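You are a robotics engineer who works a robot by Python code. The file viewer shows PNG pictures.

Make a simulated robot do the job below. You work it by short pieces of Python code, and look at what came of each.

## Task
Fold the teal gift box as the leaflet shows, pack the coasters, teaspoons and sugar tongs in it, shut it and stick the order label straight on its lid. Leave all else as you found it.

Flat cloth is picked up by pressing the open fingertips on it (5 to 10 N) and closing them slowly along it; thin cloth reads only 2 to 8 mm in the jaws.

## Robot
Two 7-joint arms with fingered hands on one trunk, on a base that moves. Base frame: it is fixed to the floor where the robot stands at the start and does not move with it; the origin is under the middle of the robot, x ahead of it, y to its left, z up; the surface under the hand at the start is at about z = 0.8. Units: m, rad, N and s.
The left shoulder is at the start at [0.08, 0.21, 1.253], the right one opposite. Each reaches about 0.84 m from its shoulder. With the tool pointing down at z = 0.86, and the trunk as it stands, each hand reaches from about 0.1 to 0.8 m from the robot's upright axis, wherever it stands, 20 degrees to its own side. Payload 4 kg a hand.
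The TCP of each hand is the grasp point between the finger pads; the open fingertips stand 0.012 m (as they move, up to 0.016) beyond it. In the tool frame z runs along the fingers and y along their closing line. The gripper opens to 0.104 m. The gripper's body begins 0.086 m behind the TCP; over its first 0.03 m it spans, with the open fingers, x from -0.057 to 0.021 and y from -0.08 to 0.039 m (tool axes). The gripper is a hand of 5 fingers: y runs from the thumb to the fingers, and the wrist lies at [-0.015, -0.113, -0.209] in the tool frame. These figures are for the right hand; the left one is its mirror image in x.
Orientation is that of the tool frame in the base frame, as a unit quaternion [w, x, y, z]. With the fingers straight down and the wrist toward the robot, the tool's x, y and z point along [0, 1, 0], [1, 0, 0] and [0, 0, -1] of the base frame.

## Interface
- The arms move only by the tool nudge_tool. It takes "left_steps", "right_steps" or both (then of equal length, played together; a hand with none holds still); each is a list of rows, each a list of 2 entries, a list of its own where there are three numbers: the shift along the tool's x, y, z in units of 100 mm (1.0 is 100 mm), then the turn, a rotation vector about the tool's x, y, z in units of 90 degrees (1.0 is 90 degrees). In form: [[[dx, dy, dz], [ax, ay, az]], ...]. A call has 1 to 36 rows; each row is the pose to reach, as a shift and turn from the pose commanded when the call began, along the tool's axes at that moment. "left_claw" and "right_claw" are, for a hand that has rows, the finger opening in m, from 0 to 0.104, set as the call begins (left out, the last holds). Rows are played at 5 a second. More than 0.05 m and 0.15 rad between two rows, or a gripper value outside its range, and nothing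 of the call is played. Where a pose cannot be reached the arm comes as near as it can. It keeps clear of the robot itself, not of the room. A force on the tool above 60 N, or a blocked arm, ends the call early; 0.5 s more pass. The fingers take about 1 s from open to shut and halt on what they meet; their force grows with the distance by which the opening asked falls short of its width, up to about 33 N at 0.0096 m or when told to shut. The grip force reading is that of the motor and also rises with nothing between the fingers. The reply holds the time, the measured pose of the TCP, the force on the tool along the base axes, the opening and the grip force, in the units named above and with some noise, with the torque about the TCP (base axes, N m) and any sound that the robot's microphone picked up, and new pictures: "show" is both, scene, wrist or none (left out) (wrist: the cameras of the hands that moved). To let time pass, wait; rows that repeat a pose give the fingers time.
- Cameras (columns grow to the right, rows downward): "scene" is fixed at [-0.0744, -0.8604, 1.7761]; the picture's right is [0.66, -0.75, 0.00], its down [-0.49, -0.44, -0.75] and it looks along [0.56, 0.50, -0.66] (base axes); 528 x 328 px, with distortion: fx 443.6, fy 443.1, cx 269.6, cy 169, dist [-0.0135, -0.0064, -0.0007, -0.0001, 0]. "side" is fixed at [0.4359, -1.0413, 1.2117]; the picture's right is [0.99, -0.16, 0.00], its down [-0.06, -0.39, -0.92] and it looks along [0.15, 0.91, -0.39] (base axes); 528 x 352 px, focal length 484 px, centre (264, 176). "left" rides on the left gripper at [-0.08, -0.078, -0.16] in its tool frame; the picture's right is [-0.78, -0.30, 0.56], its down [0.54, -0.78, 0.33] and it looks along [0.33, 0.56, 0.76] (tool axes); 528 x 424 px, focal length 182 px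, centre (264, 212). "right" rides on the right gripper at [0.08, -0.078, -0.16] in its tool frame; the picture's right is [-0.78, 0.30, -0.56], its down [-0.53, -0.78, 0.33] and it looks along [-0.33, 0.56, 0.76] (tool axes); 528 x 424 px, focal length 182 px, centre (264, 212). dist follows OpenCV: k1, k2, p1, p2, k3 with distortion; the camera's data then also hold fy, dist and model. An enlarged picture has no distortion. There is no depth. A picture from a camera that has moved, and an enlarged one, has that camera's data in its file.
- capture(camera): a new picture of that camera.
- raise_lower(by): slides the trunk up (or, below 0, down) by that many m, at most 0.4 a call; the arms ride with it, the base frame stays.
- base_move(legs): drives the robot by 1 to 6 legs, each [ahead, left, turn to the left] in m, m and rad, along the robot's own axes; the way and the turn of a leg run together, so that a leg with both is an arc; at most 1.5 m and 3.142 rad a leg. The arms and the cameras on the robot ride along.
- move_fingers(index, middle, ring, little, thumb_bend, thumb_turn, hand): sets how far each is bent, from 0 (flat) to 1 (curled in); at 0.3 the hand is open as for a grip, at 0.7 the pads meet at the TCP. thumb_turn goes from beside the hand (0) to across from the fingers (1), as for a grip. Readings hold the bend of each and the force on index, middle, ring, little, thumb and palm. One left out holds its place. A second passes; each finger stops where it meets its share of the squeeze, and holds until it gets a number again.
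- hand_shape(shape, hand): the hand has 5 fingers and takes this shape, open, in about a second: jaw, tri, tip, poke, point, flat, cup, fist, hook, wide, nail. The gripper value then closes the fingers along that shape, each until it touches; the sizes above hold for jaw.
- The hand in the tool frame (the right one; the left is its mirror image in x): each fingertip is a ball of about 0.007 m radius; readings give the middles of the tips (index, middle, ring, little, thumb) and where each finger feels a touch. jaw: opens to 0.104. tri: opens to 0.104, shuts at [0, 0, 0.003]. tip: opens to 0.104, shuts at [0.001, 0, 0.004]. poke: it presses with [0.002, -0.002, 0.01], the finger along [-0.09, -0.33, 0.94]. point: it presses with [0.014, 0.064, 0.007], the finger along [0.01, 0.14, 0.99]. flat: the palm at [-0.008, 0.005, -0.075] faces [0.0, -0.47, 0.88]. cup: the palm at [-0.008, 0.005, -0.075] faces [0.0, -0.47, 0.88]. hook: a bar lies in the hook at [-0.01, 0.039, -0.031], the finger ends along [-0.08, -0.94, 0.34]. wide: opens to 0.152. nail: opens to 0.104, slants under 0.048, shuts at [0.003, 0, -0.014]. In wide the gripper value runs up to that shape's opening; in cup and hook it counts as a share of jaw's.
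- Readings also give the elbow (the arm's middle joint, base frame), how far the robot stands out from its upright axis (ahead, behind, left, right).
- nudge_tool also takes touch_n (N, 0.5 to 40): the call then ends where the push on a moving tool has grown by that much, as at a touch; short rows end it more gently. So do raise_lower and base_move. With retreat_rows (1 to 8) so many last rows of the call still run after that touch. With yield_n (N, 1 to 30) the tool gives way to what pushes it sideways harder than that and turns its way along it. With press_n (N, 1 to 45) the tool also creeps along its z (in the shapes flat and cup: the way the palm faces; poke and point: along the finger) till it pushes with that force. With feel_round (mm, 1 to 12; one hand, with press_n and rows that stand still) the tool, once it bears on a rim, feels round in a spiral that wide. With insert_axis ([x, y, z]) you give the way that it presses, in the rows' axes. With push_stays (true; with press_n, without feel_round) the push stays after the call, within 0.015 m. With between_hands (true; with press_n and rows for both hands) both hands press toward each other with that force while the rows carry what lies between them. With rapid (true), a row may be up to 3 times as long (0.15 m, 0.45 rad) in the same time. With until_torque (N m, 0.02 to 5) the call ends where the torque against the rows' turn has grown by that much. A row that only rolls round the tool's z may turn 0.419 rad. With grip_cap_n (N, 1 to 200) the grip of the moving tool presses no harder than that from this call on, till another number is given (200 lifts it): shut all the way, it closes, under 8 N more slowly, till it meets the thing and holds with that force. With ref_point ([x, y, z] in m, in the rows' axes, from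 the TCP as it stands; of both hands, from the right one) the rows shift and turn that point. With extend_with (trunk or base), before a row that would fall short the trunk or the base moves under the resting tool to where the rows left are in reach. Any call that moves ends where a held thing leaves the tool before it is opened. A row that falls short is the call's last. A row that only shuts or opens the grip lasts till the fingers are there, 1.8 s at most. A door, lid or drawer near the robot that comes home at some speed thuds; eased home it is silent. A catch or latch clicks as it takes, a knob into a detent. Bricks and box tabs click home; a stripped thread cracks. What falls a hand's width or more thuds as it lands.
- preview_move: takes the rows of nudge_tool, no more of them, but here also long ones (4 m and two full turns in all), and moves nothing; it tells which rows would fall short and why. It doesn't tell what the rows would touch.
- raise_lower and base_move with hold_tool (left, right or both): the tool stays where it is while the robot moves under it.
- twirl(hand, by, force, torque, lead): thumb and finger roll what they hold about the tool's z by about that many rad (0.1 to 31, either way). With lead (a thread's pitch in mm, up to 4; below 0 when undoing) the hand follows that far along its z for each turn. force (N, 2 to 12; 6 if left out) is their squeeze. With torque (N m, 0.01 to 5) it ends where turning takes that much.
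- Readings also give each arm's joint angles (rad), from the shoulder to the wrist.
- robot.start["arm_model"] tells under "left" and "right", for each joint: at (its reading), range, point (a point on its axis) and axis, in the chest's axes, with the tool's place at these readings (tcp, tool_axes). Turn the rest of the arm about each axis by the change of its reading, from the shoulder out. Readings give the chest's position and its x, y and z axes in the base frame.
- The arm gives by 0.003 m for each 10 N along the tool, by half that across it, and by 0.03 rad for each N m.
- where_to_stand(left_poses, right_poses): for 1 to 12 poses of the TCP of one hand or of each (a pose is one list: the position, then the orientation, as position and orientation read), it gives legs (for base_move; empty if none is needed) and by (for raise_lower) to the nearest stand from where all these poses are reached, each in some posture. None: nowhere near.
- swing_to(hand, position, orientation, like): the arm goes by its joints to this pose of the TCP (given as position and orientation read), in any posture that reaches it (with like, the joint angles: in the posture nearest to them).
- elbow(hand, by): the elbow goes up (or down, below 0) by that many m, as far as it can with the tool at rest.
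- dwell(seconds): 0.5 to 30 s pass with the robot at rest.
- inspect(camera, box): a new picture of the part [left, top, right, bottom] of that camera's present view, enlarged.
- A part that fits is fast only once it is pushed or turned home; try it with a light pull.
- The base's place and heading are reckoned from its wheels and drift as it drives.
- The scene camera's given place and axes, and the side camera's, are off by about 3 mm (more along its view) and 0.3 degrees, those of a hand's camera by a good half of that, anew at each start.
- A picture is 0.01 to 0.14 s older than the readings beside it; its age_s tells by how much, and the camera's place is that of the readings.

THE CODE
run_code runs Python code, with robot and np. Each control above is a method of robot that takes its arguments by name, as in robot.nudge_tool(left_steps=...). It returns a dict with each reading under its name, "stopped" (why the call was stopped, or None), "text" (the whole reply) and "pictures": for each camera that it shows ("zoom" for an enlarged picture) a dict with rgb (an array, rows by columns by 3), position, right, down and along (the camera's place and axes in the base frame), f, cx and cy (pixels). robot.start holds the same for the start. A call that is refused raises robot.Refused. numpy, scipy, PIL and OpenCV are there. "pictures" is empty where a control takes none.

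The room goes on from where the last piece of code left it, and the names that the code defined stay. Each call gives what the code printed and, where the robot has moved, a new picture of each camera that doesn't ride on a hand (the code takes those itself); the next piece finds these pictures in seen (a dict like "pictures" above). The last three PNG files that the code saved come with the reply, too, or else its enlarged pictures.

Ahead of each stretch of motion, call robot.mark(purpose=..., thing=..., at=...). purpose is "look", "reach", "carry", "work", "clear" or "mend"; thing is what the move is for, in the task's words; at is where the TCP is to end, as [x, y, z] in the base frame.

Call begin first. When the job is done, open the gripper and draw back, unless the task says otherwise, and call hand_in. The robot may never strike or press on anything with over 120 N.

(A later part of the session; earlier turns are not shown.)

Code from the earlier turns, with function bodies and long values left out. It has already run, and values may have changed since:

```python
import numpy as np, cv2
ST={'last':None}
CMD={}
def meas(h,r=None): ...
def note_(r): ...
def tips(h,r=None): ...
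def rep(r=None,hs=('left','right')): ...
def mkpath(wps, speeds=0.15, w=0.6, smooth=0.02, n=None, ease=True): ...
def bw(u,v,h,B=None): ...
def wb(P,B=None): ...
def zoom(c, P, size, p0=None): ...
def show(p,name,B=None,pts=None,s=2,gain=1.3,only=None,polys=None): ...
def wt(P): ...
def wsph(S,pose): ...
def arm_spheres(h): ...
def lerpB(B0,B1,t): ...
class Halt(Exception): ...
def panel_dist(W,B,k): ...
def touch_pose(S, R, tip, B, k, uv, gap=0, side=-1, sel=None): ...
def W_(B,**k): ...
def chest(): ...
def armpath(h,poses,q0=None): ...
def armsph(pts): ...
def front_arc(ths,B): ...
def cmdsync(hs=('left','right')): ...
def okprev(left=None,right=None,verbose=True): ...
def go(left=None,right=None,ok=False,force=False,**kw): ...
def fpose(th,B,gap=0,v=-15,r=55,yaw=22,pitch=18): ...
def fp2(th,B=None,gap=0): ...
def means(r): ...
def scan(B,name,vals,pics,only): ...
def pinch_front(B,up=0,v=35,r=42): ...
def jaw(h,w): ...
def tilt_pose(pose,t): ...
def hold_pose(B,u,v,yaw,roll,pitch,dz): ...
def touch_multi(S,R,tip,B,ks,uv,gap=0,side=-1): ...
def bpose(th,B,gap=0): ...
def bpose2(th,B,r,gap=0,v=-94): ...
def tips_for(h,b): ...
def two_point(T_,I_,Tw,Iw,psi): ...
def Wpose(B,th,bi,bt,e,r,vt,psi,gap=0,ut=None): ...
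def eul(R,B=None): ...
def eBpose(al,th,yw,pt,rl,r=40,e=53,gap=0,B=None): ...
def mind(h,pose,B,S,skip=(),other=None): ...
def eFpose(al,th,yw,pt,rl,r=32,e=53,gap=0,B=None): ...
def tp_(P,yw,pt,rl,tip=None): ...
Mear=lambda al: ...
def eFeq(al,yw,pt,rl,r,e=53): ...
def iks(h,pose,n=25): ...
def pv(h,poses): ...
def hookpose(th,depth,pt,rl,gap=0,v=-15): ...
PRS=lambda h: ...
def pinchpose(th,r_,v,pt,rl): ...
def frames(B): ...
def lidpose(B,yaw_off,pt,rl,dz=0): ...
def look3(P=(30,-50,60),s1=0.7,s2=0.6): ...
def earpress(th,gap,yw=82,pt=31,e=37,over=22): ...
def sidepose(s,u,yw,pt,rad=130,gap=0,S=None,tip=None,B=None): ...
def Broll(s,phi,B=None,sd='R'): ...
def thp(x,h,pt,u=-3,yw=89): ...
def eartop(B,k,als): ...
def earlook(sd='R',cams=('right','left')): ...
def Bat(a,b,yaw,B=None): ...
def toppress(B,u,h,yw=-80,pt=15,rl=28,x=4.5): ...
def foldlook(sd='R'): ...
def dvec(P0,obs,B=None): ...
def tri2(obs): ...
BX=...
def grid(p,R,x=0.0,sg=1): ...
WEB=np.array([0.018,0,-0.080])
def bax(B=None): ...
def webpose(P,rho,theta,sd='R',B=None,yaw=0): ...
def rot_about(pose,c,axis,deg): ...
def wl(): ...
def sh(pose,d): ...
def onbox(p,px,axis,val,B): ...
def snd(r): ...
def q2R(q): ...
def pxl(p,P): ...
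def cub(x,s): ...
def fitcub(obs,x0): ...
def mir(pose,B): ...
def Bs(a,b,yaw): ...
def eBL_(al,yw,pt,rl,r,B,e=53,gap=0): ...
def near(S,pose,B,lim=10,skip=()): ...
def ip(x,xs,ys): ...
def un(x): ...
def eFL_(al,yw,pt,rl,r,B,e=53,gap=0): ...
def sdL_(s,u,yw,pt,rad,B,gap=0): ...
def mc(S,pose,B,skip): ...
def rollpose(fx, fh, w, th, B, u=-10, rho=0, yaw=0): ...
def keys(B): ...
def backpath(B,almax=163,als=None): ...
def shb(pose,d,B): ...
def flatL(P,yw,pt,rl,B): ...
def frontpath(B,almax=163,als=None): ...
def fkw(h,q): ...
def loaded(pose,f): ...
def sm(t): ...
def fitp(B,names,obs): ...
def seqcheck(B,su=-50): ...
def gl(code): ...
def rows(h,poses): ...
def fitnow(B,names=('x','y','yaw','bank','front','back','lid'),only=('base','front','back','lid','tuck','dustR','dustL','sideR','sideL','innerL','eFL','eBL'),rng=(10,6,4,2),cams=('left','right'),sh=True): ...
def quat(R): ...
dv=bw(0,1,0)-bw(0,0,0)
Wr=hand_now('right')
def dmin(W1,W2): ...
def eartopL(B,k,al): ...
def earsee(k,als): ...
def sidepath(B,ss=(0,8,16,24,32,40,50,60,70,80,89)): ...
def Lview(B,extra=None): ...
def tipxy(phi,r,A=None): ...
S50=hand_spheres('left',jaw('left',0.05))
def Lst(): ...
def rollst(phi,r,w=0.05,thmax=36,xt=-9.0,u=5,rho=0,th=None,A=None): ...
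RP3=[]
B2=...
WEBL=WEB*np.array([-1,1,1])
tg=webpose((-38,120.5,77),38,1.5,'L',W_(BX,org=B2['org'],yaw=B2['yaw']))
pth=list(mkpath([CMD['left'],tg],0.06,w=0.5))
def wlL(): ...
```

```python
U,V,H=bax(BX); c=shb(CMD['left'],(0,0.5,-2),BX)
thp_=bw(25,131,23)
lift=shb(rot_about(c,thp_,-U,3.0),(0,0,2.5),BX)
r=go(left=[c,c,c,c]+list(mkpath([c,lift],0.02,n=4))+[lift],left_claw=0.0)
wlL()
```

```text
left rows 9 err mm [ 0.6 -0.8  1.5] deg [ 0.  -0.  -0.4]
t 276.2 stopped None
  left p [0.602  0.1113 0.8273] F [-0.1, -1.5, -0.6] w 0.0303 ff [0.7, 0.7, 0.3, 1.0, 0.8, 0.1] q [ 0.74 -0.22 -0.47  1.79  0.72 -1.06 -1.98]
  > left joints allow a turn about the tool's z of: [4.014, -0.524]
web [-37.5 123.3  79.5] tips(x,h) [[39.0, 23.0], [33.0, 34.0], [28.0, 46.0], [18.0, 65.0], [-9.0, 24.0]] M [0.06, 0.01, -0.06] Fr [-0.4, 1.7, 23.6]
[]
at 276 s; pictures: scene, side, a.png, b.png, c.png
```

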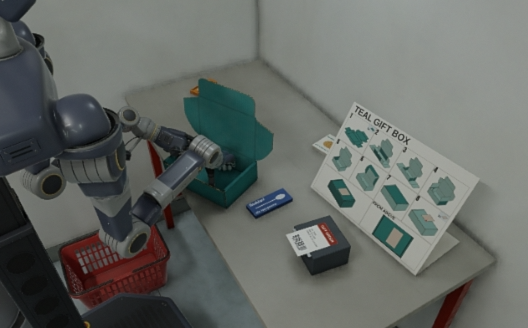

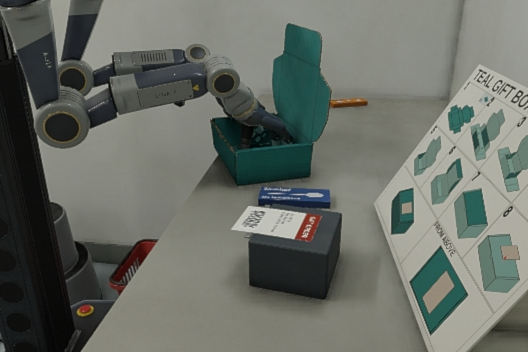

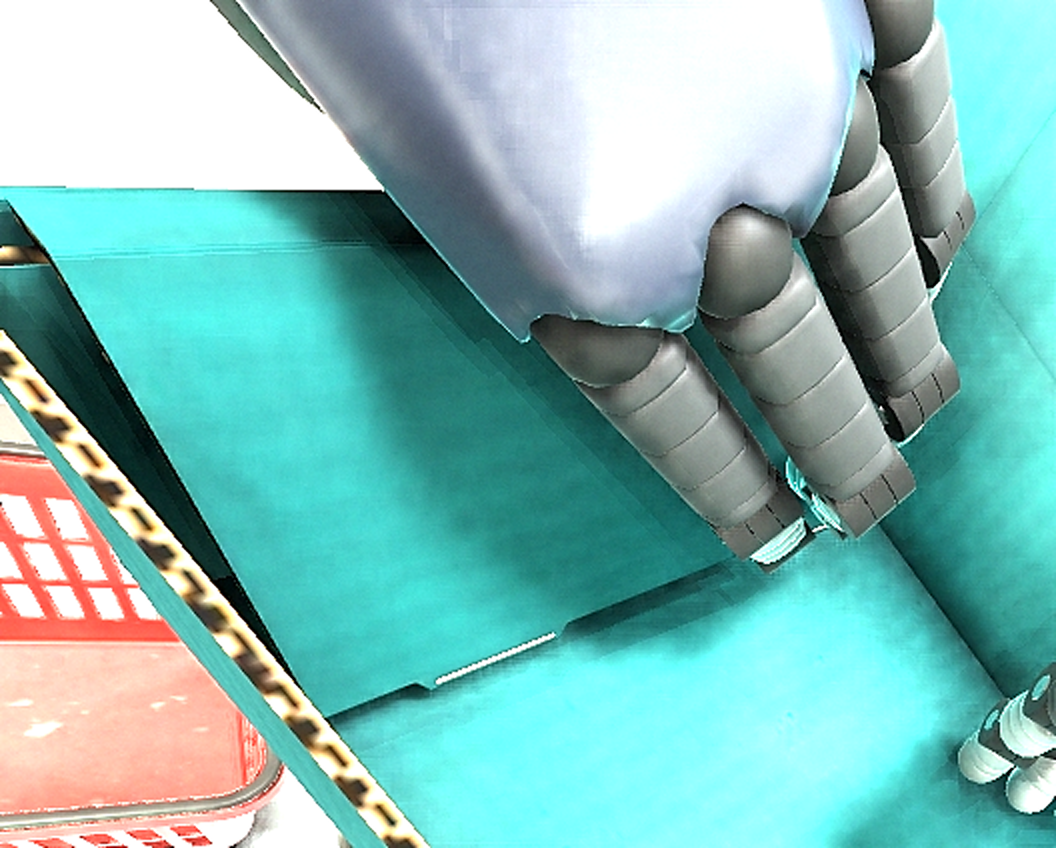

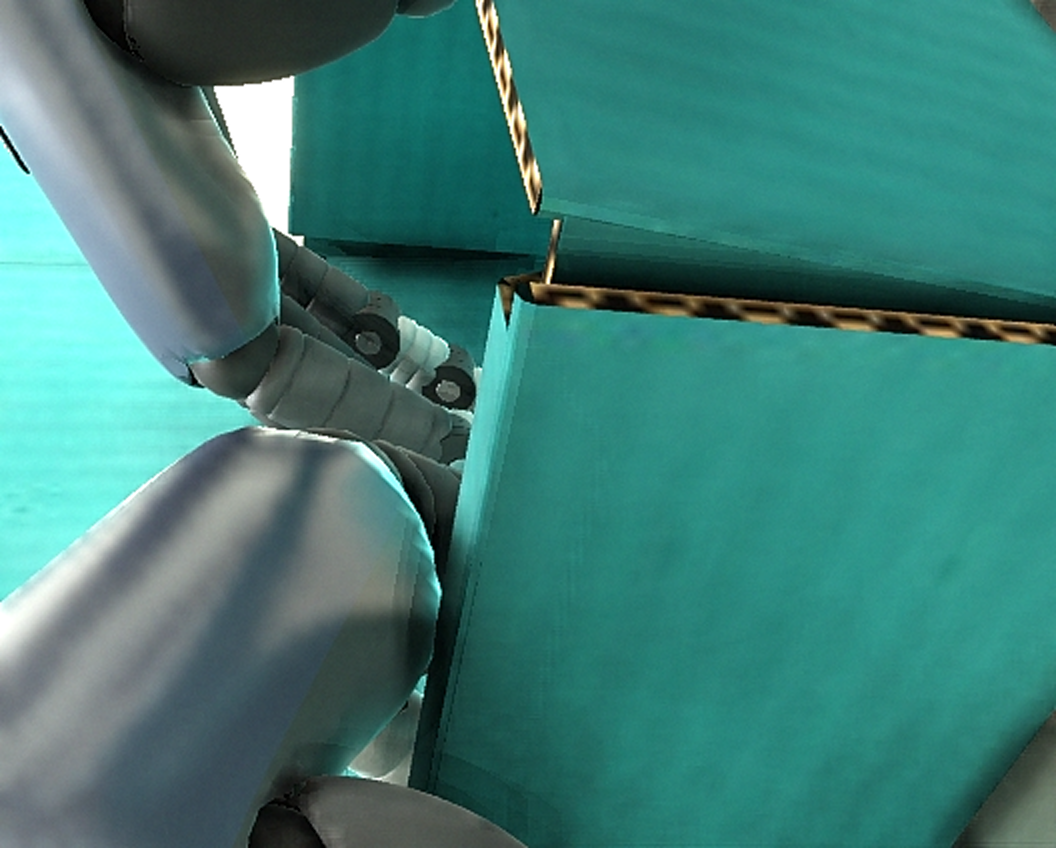

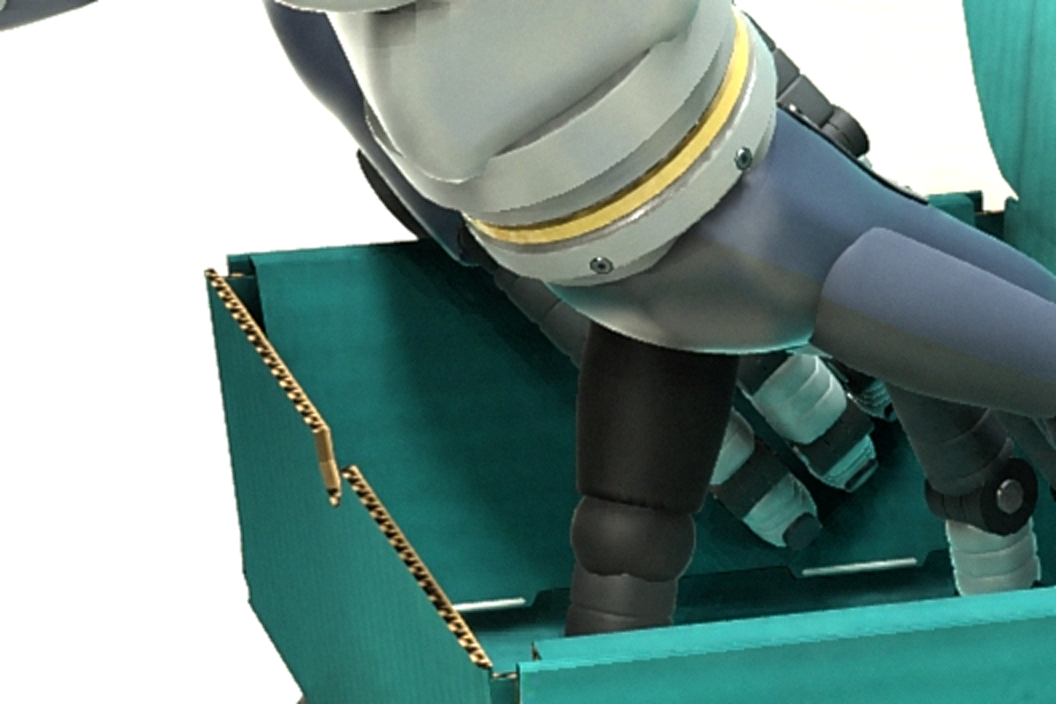

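```python
rr=robot.capture(camera='right'); print(rr['text'][:900])
```

```text
taken
at 276 s; pictures: none, as the robot has not moved
```

```python
r=note_(robot.dwell(seconds=0.5)); rep(r,('left',)); print(r['left_bend'],r['left_grip_force']); wlL()
```

```text
t 276.7 stopped None
  left p [0.6023 0.1155 0.8257] F [0.9, 6.7, -0.8] w 0.0256 ff [9.1, 5.0, 0.1, 0.0, 21.5, 0.1] q [ 0.74 -0.22 -0.46  1.79  0.73 -1.06 -1.99]
[0.58, 0.59, 0.58, 0.56, 0.78, 1.0] 32.8
web [-36.9 126.6  77.6] tips(x,h) [[25.0, 22.0], [23.0, 32.0], [22.0, 45.0], [26.0, 64.0], [-4.0, 25.0]] M [-0.03, -0.02, -0.05] Fr [-0.2, -1.4, 24.3]
[]
at 277 s; pictures: scene, side, a.png, b.png, c.png
```

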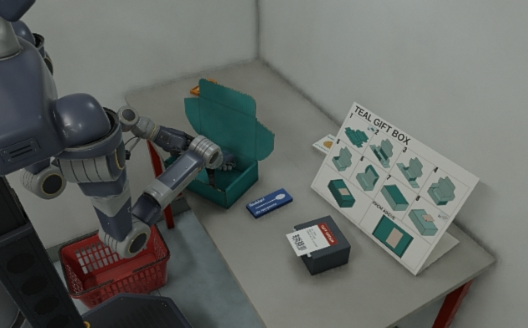

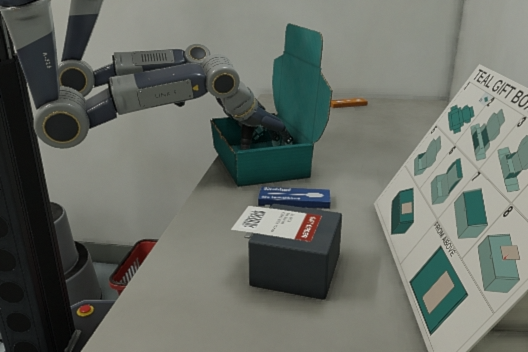

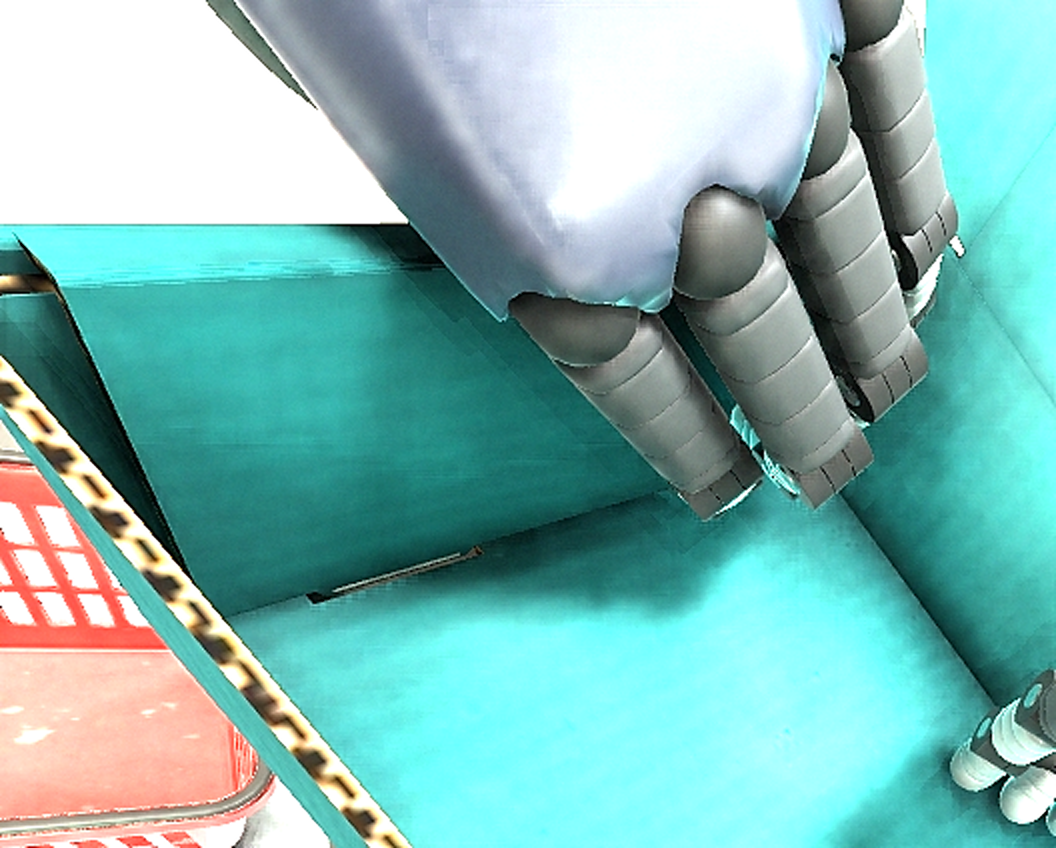

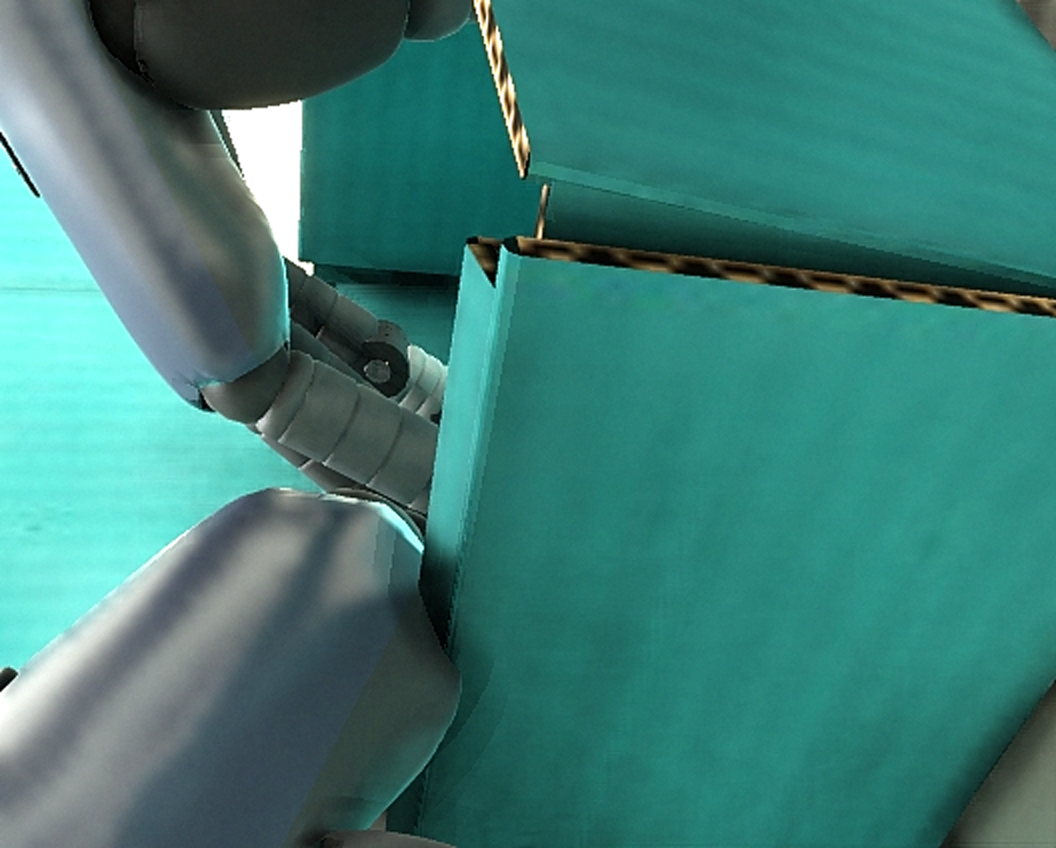

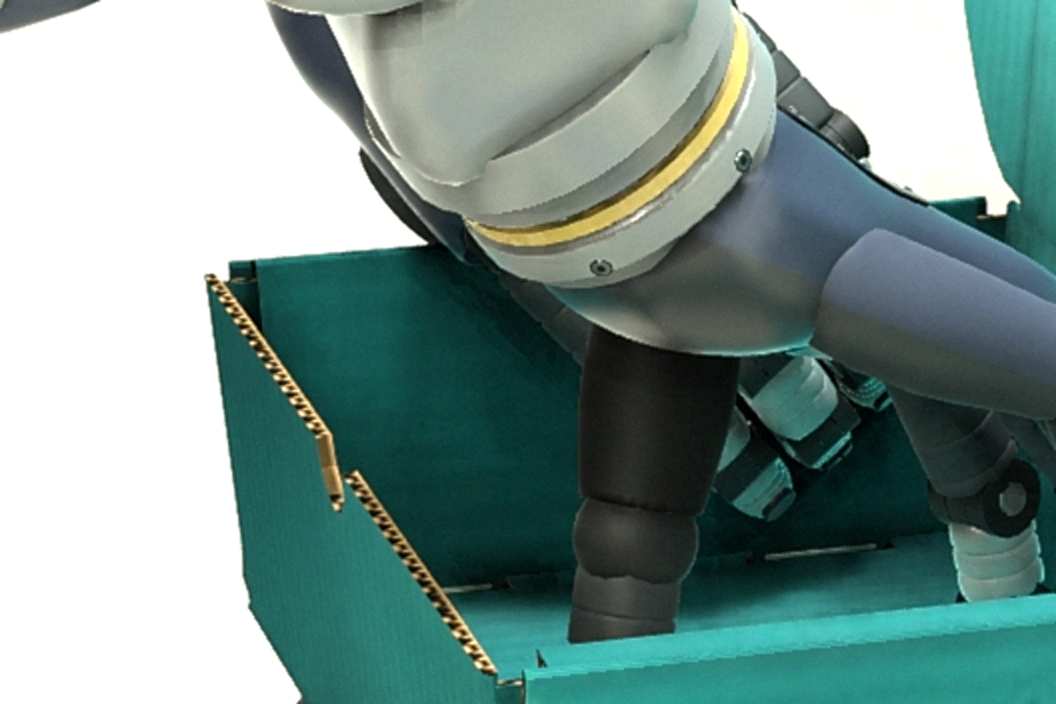

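```python
B2=fitnow(W_(BX,sideL=90,stripL=72,innerL=105,eFL=90,eBL=90,org=BX['org']-dv*4),names=('x','y','yaw','front','back','lid'),only=('base','front','back','lid','tuck','dustR','dustL','sideR'),rng=(6,4,2),sh=False)
print(np.round(wb(B2['org'],BX),1), np.round(wb(tips('left'),B2)).tolist(), r['left_touch'])
zt=zoom('right',bw(-45,114,8,B2),0.07)
show(zt,'a.png',None,gain=2.6); show(zt,'b.png',B2,gain=2.6,only=['base','innerL']); show(zoom('side',bw(42,114,5,B2),0.06),'c.png',None,gain=3.5)
```

```text
refine {'x': 593.2, 'y': -12.6, 'yaw': 7.4, 'front': 85.6, 'back': 87.3, 'lid': -1.3} n 996 med 0.37
[0.567  0.1748 0.7996]
[ 1.3 -3.   0. ] [[22.0, 101.0, 22.0], [35.0, 103.0, 32.0], [48.0, 104.0, 45.0], [52.0, 100.0, 64.0], [25.0, 130.0, 25.0]] [[-0.0064, 0.0205, 0.004], [0.0106, 0.0172, 0.0035], None, None, [-0.0007, -0.0003, 0.0003]]
at 277 s; pictures: a.png, b.png, c.png
```

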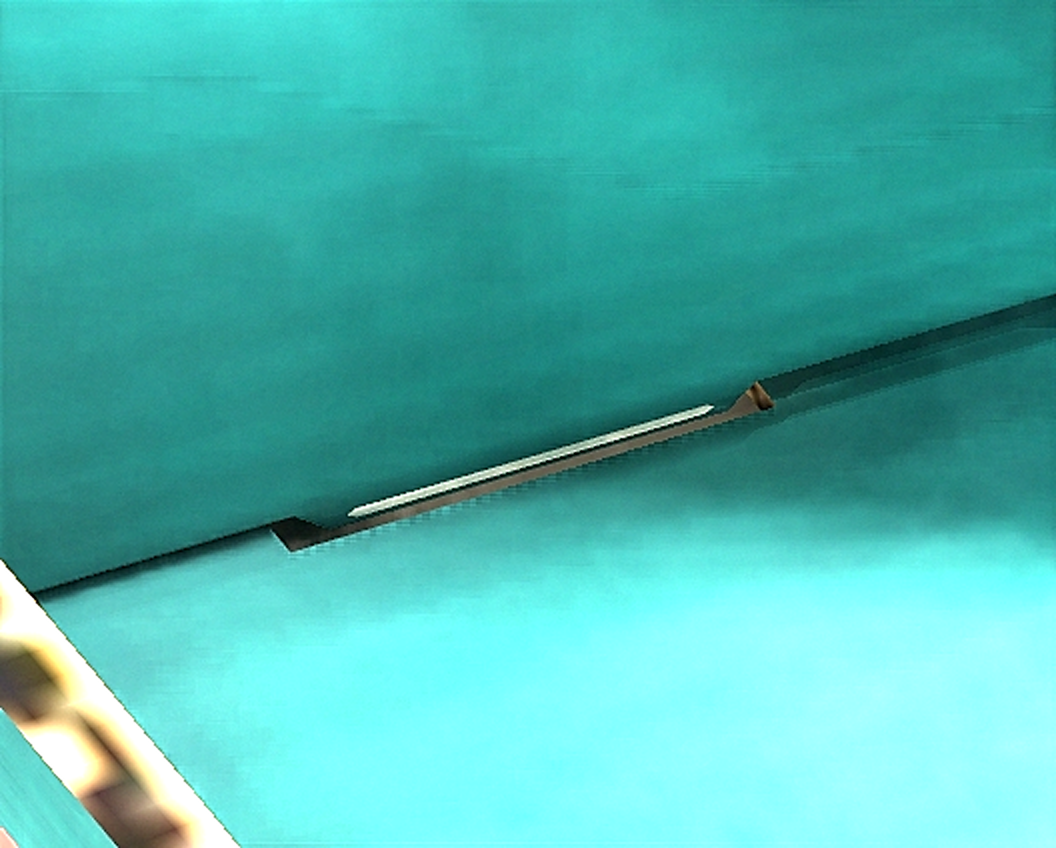

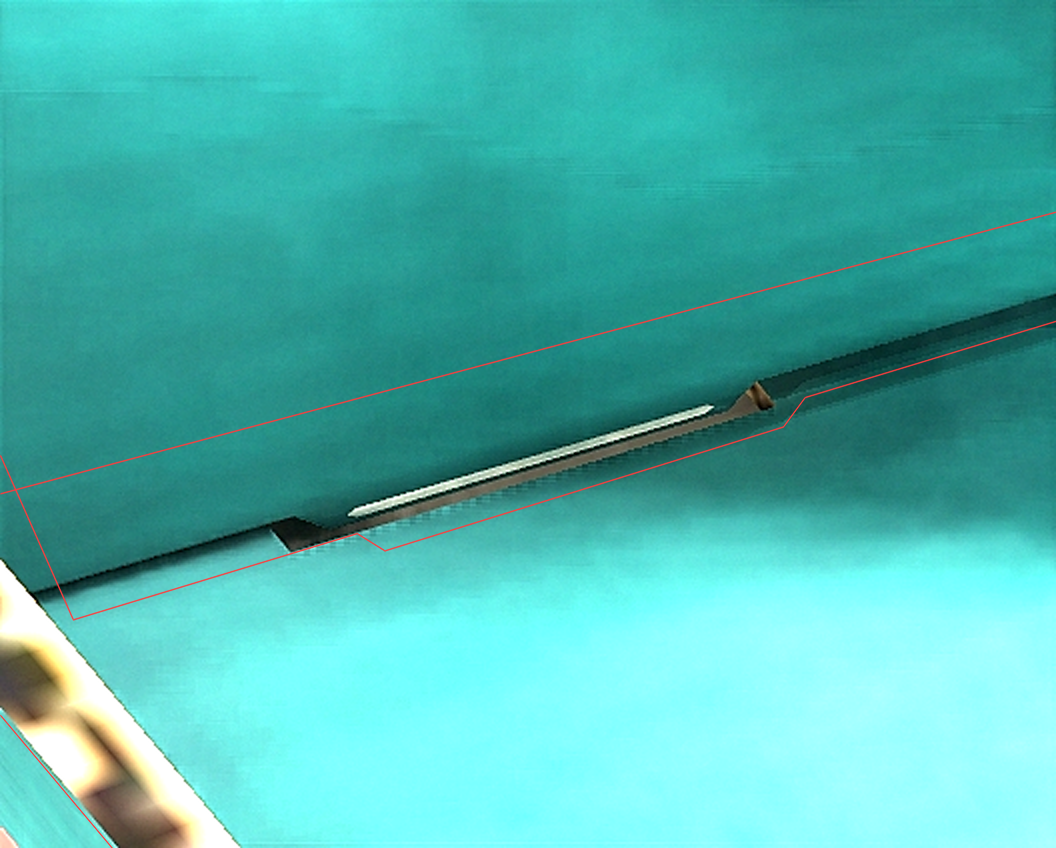

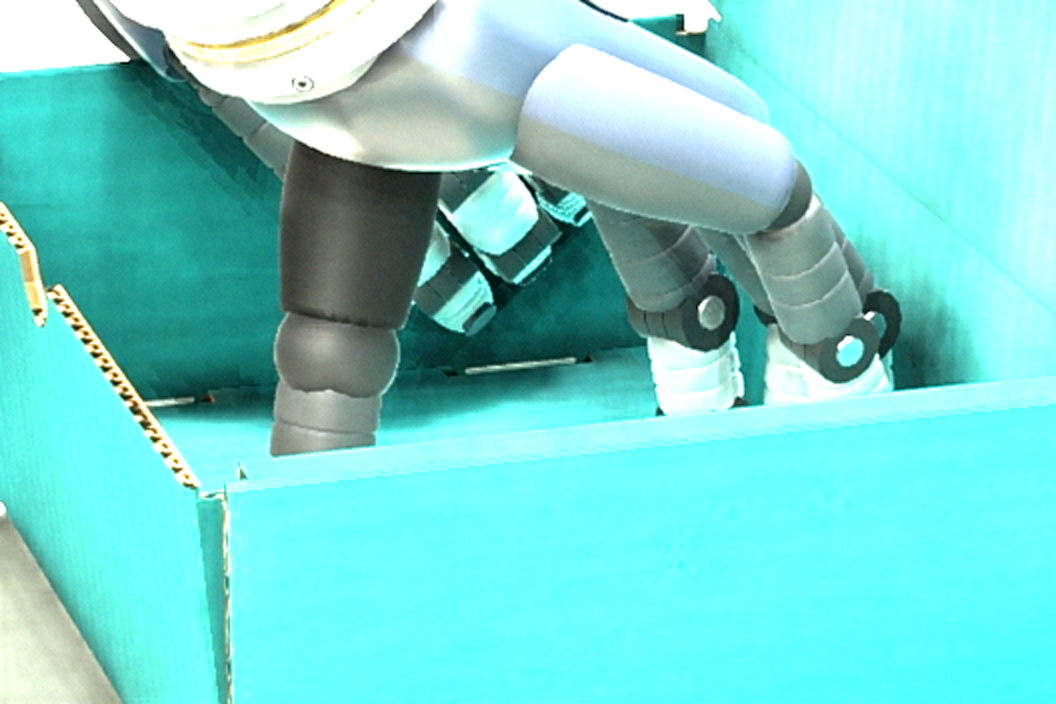

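```python
BX.update(org=B2['org'],yaw=B2['yaw'],sideL=90,stripL=80,innerL=99,eFL=90,eBL=90)
du=bw(1,0,0)-bw(0,0,0); dv=bw(0,1,0)-bw(0,0,0)
pm=meas('left'); print(np.round(wb(pm[0],BX),1),np.round(wb(CMD['left'][0],BX),1))
vw=wb(pm[0],BX)[1]-0.5
ta=webpose((-42,vw+1,70),43.5,1,'L'); tb=webpose((-42,vw,49),47.5,0,'L')
print(np.round(wb(ta[0],BX),1),np.round(wb(tb[0],BX),1))
r=go(left=list(mkpath([CMD['left'],ta,tb],0.02,n=9,smooth=0.002))+[tb])
wlL()
```

```text
[ 25.6 125.9  26.1] [ 24.3 122.7  26.2]
[ 26.1 125.6  24.4] [ 29.1 125.4   8.2]
left rows 10 err mm [-1.3  3.3 18.9] deg [1.9 2.6 0.1]
t 279.2 stopped None
  left p [0.6046 0.1188 0.8267] F [1.4, -5.3, 45.0] w 0.0168 ff [11.2, 4.8, 2.0, 0.1, 27.3, 52.2] q [ 0.76 -0.29 -0.51  1.81  0.63 -0.94 -2.09]
  > left joints allow a turn about the tool's z of: [4.014, -0.349]
  > heard: click, click
web [-41.1 127.1  70.7] tips(x,h) [[11.0, 20.0], [13.0, 33.0], [13.0, 46.0], [16.0, 66.0], [-6.0, 26.0]] M [-0.28, 4.05, 1.02] Fr [2.9, 0.2, 24.9]
['heard: click, click']
at 279 s; pictures: scene, side, a.png, b.png, c.png
```

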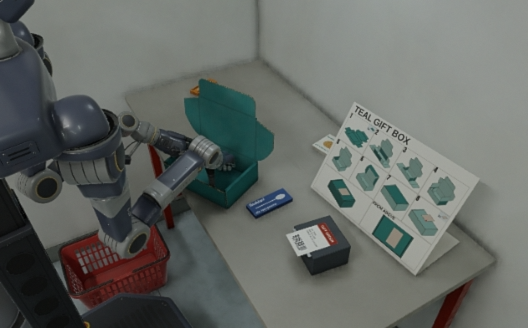

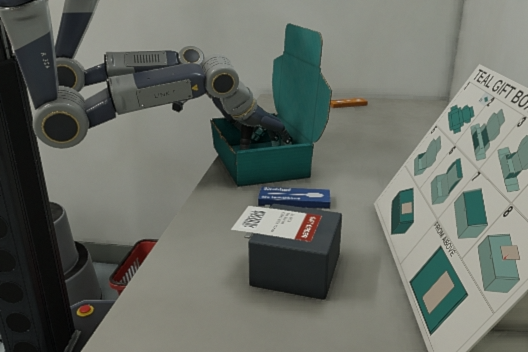

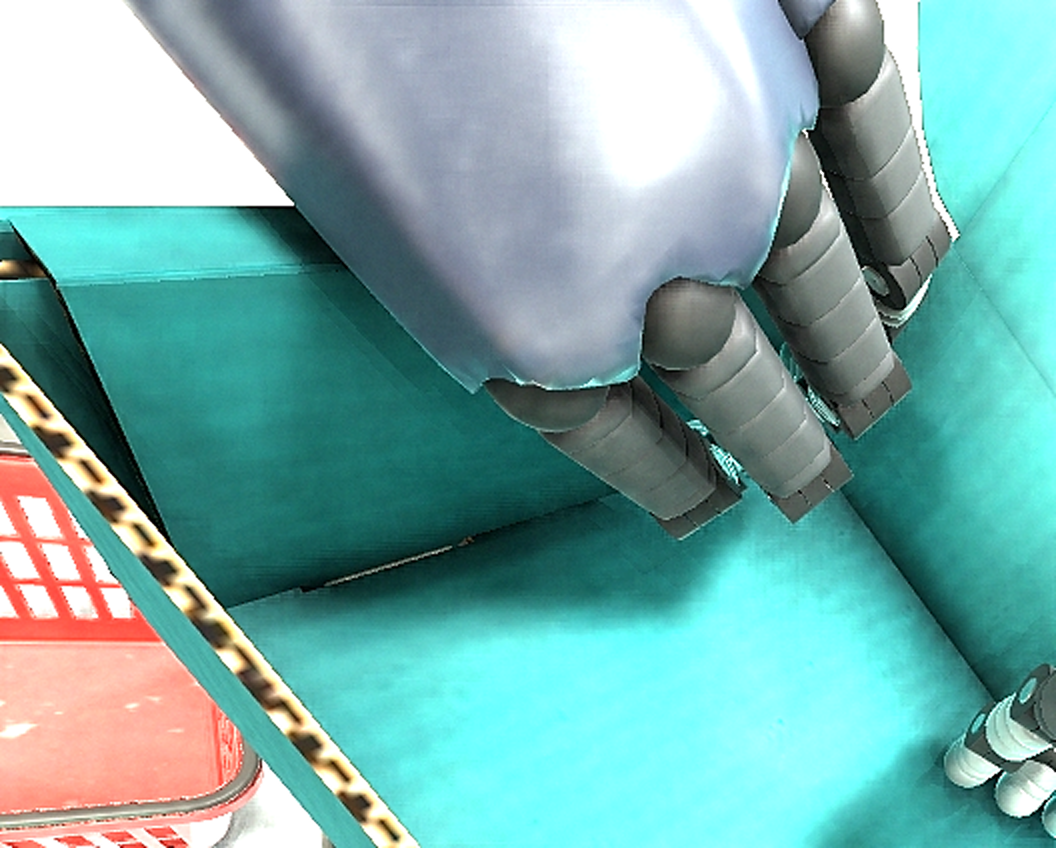

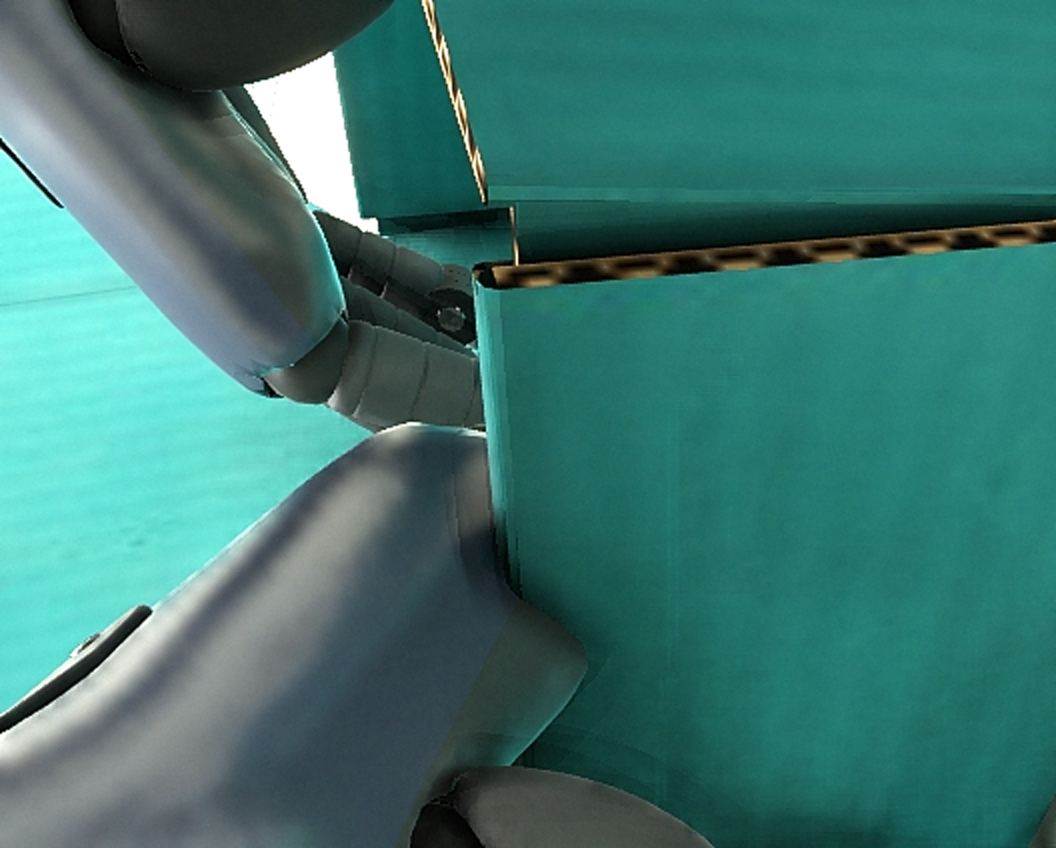

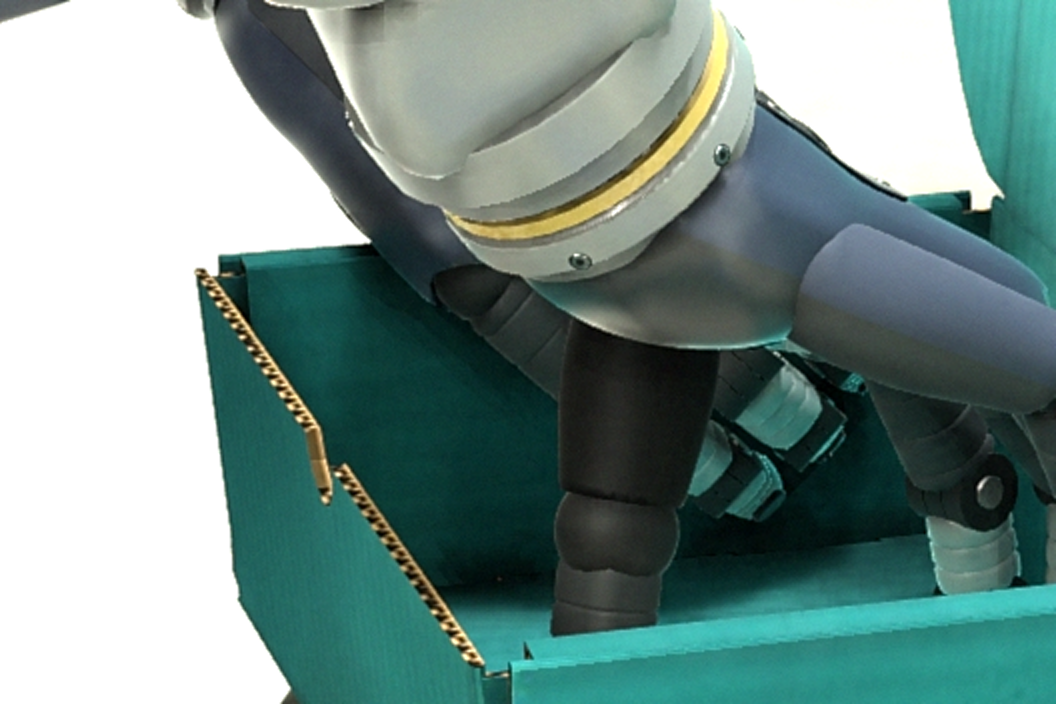

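```python
BX.update(stripL=88,innerL=92)
def insp_(c,box): return robot.inspect(camera=c,box=box)['pictures']['zoom']
za=insp_('scene',[300,90,490,285]); zb=insp_('side',[360,50,528,320]); zc=insp_('scene',[310,150,420,225])
show(za,'a.png',None,gain=1.1); show(zb,'b.png',None,gain=1.1); show(zc,'c.png',None,gain=1.1)
```

```text
at 279 s; pictures: a.png, b.png, c.png
```

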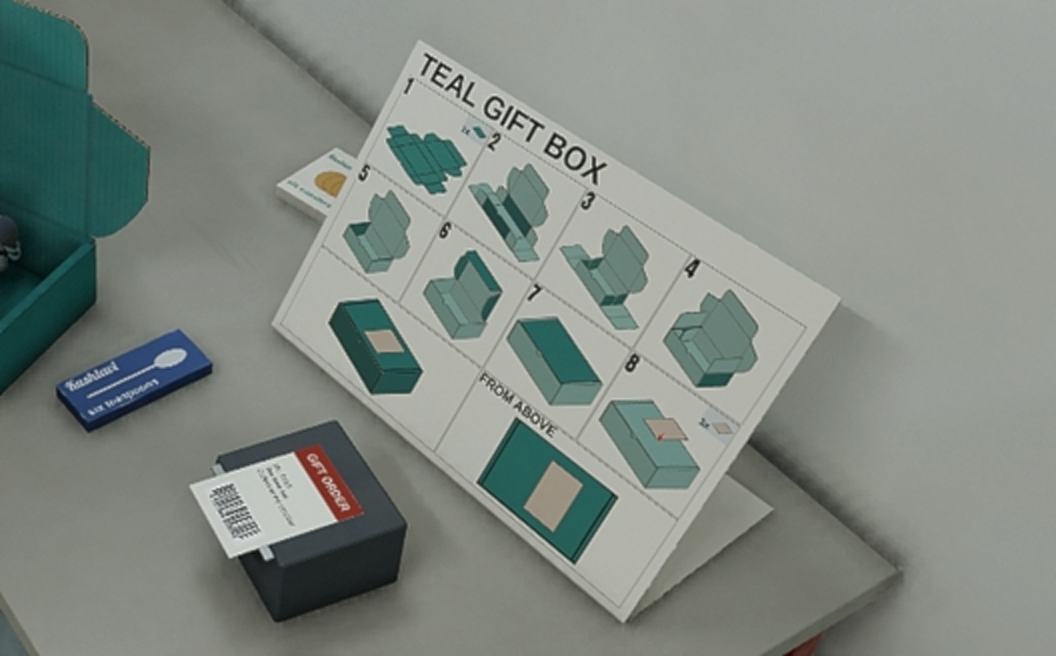

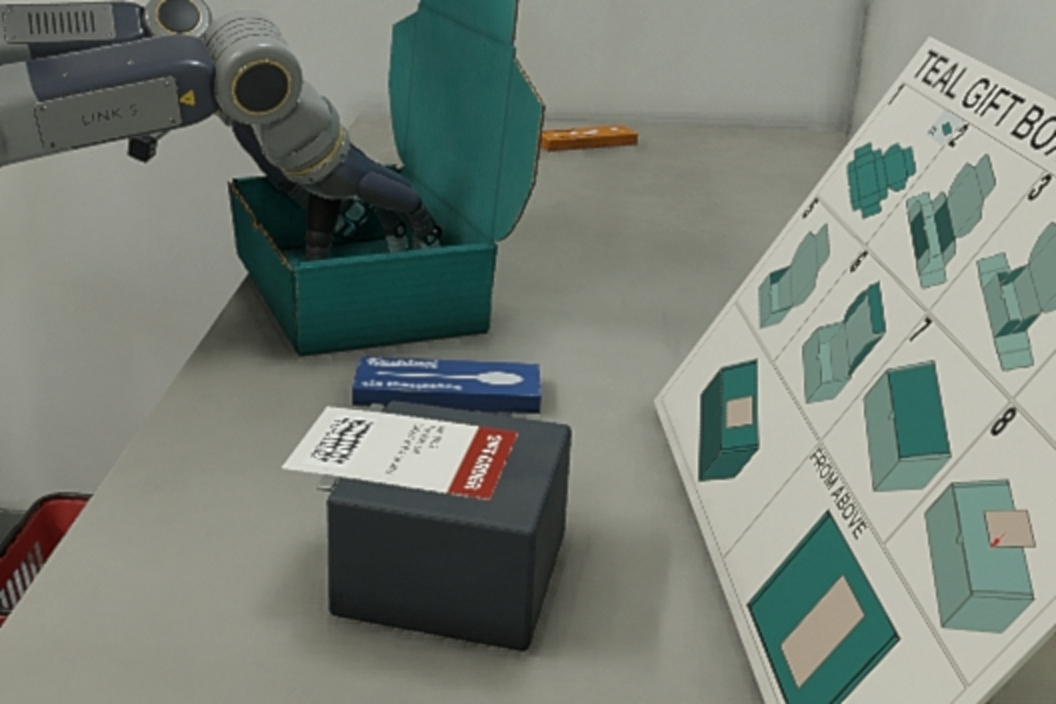

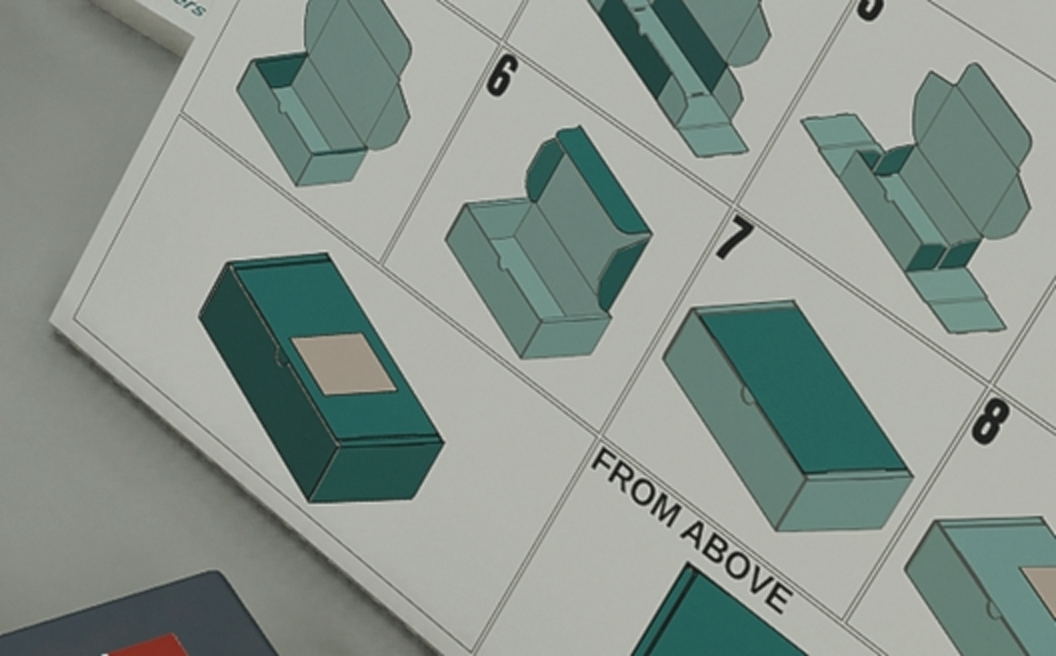

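```python
import cv2
from PIL import Image
def rayp(p,px):
    x,y=(px[0]+0.5)/2-0.5,(px[1]+0.5)/2-0.5
    d=p['along']+p['right']*(x-p['cx'])/p['f']+p['down']*(y-p['cy'])/p['f']; return np.array(p['position']),d/np.linalg.norm(d)
def trip(*ob):
    A=np.zeros((3,3)); b=np.zeros(3)
    for p,px in ob:
        o,d=rayp(p,px); M=np.eye(3)-np.outer(d,d); A+=M; b+=M@o
    return np.linalg.solve(A,b)
def onpl(p,px,P0,n):
    o,d=rayp(p,px); return o+d*((P0-o)@n)/(d@n)
LTL=trip((za,(419,40)),(zb,(930,38))); LBL=trip((za,(272,325)),(zb,(655,404)))
LBR=onpl(za,(623,623),LBL,np.array([0,0,1.])); nL=np.cross(LBR-LBL,LTL-LBL); nL/=np.linalg.norm(nL)
LTR=onpl(za,(840,299),LBL,nL)
for n_,P in (('TL',LTL),('BL',LBL),('BR',LBR),('TR',LTR)): print(n_,np.round(P,3),np.round(wt(P),3))
ex=(LBR-LBL); ex/=np.linalg.norm(ex); ey=np.cross(nL,ex); ey*=np.sign(ey[2])
zf=insp_('scene',[368,205,425,262]); Pc=onpl(za,(547,490),LBL,nL)
g=np.arange(-400,400)*0.00022; XX,YY=np.meshgrid(g,-g[100:700]); Pw=Pc+XX[...,None]*ex+YY[...,None]*ey
uv=(pxl(zf,Pw.reshape(-1,3))+0.5)/2-0.5
im=cv2.remap(np.array(zf['rgb']),uv[:,0].reshape(XX.shape).astype('f4'),uv[:,1].reshape(XX.shape).astype('f4'),cv2.INTER_CUBIC)
Image.fromarray(np.clip(im*1.25,0,255).astype('u1')).save('a.png')
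```

```text
TL [ 0.912 -0.316  1.071] [ 0.965 -0.013  1.071]
BL [ 0.767 -0.287  0.814] [ 0.818 -0.031  0.814]
BR [ 0.684 -0.693  0.814] [ 0.868 -0.442  0.814]
TR [ 0.829 -0.723  1.072] [ 1.015 -0.425  1.072]
at 279 s; pictures: a.png
```

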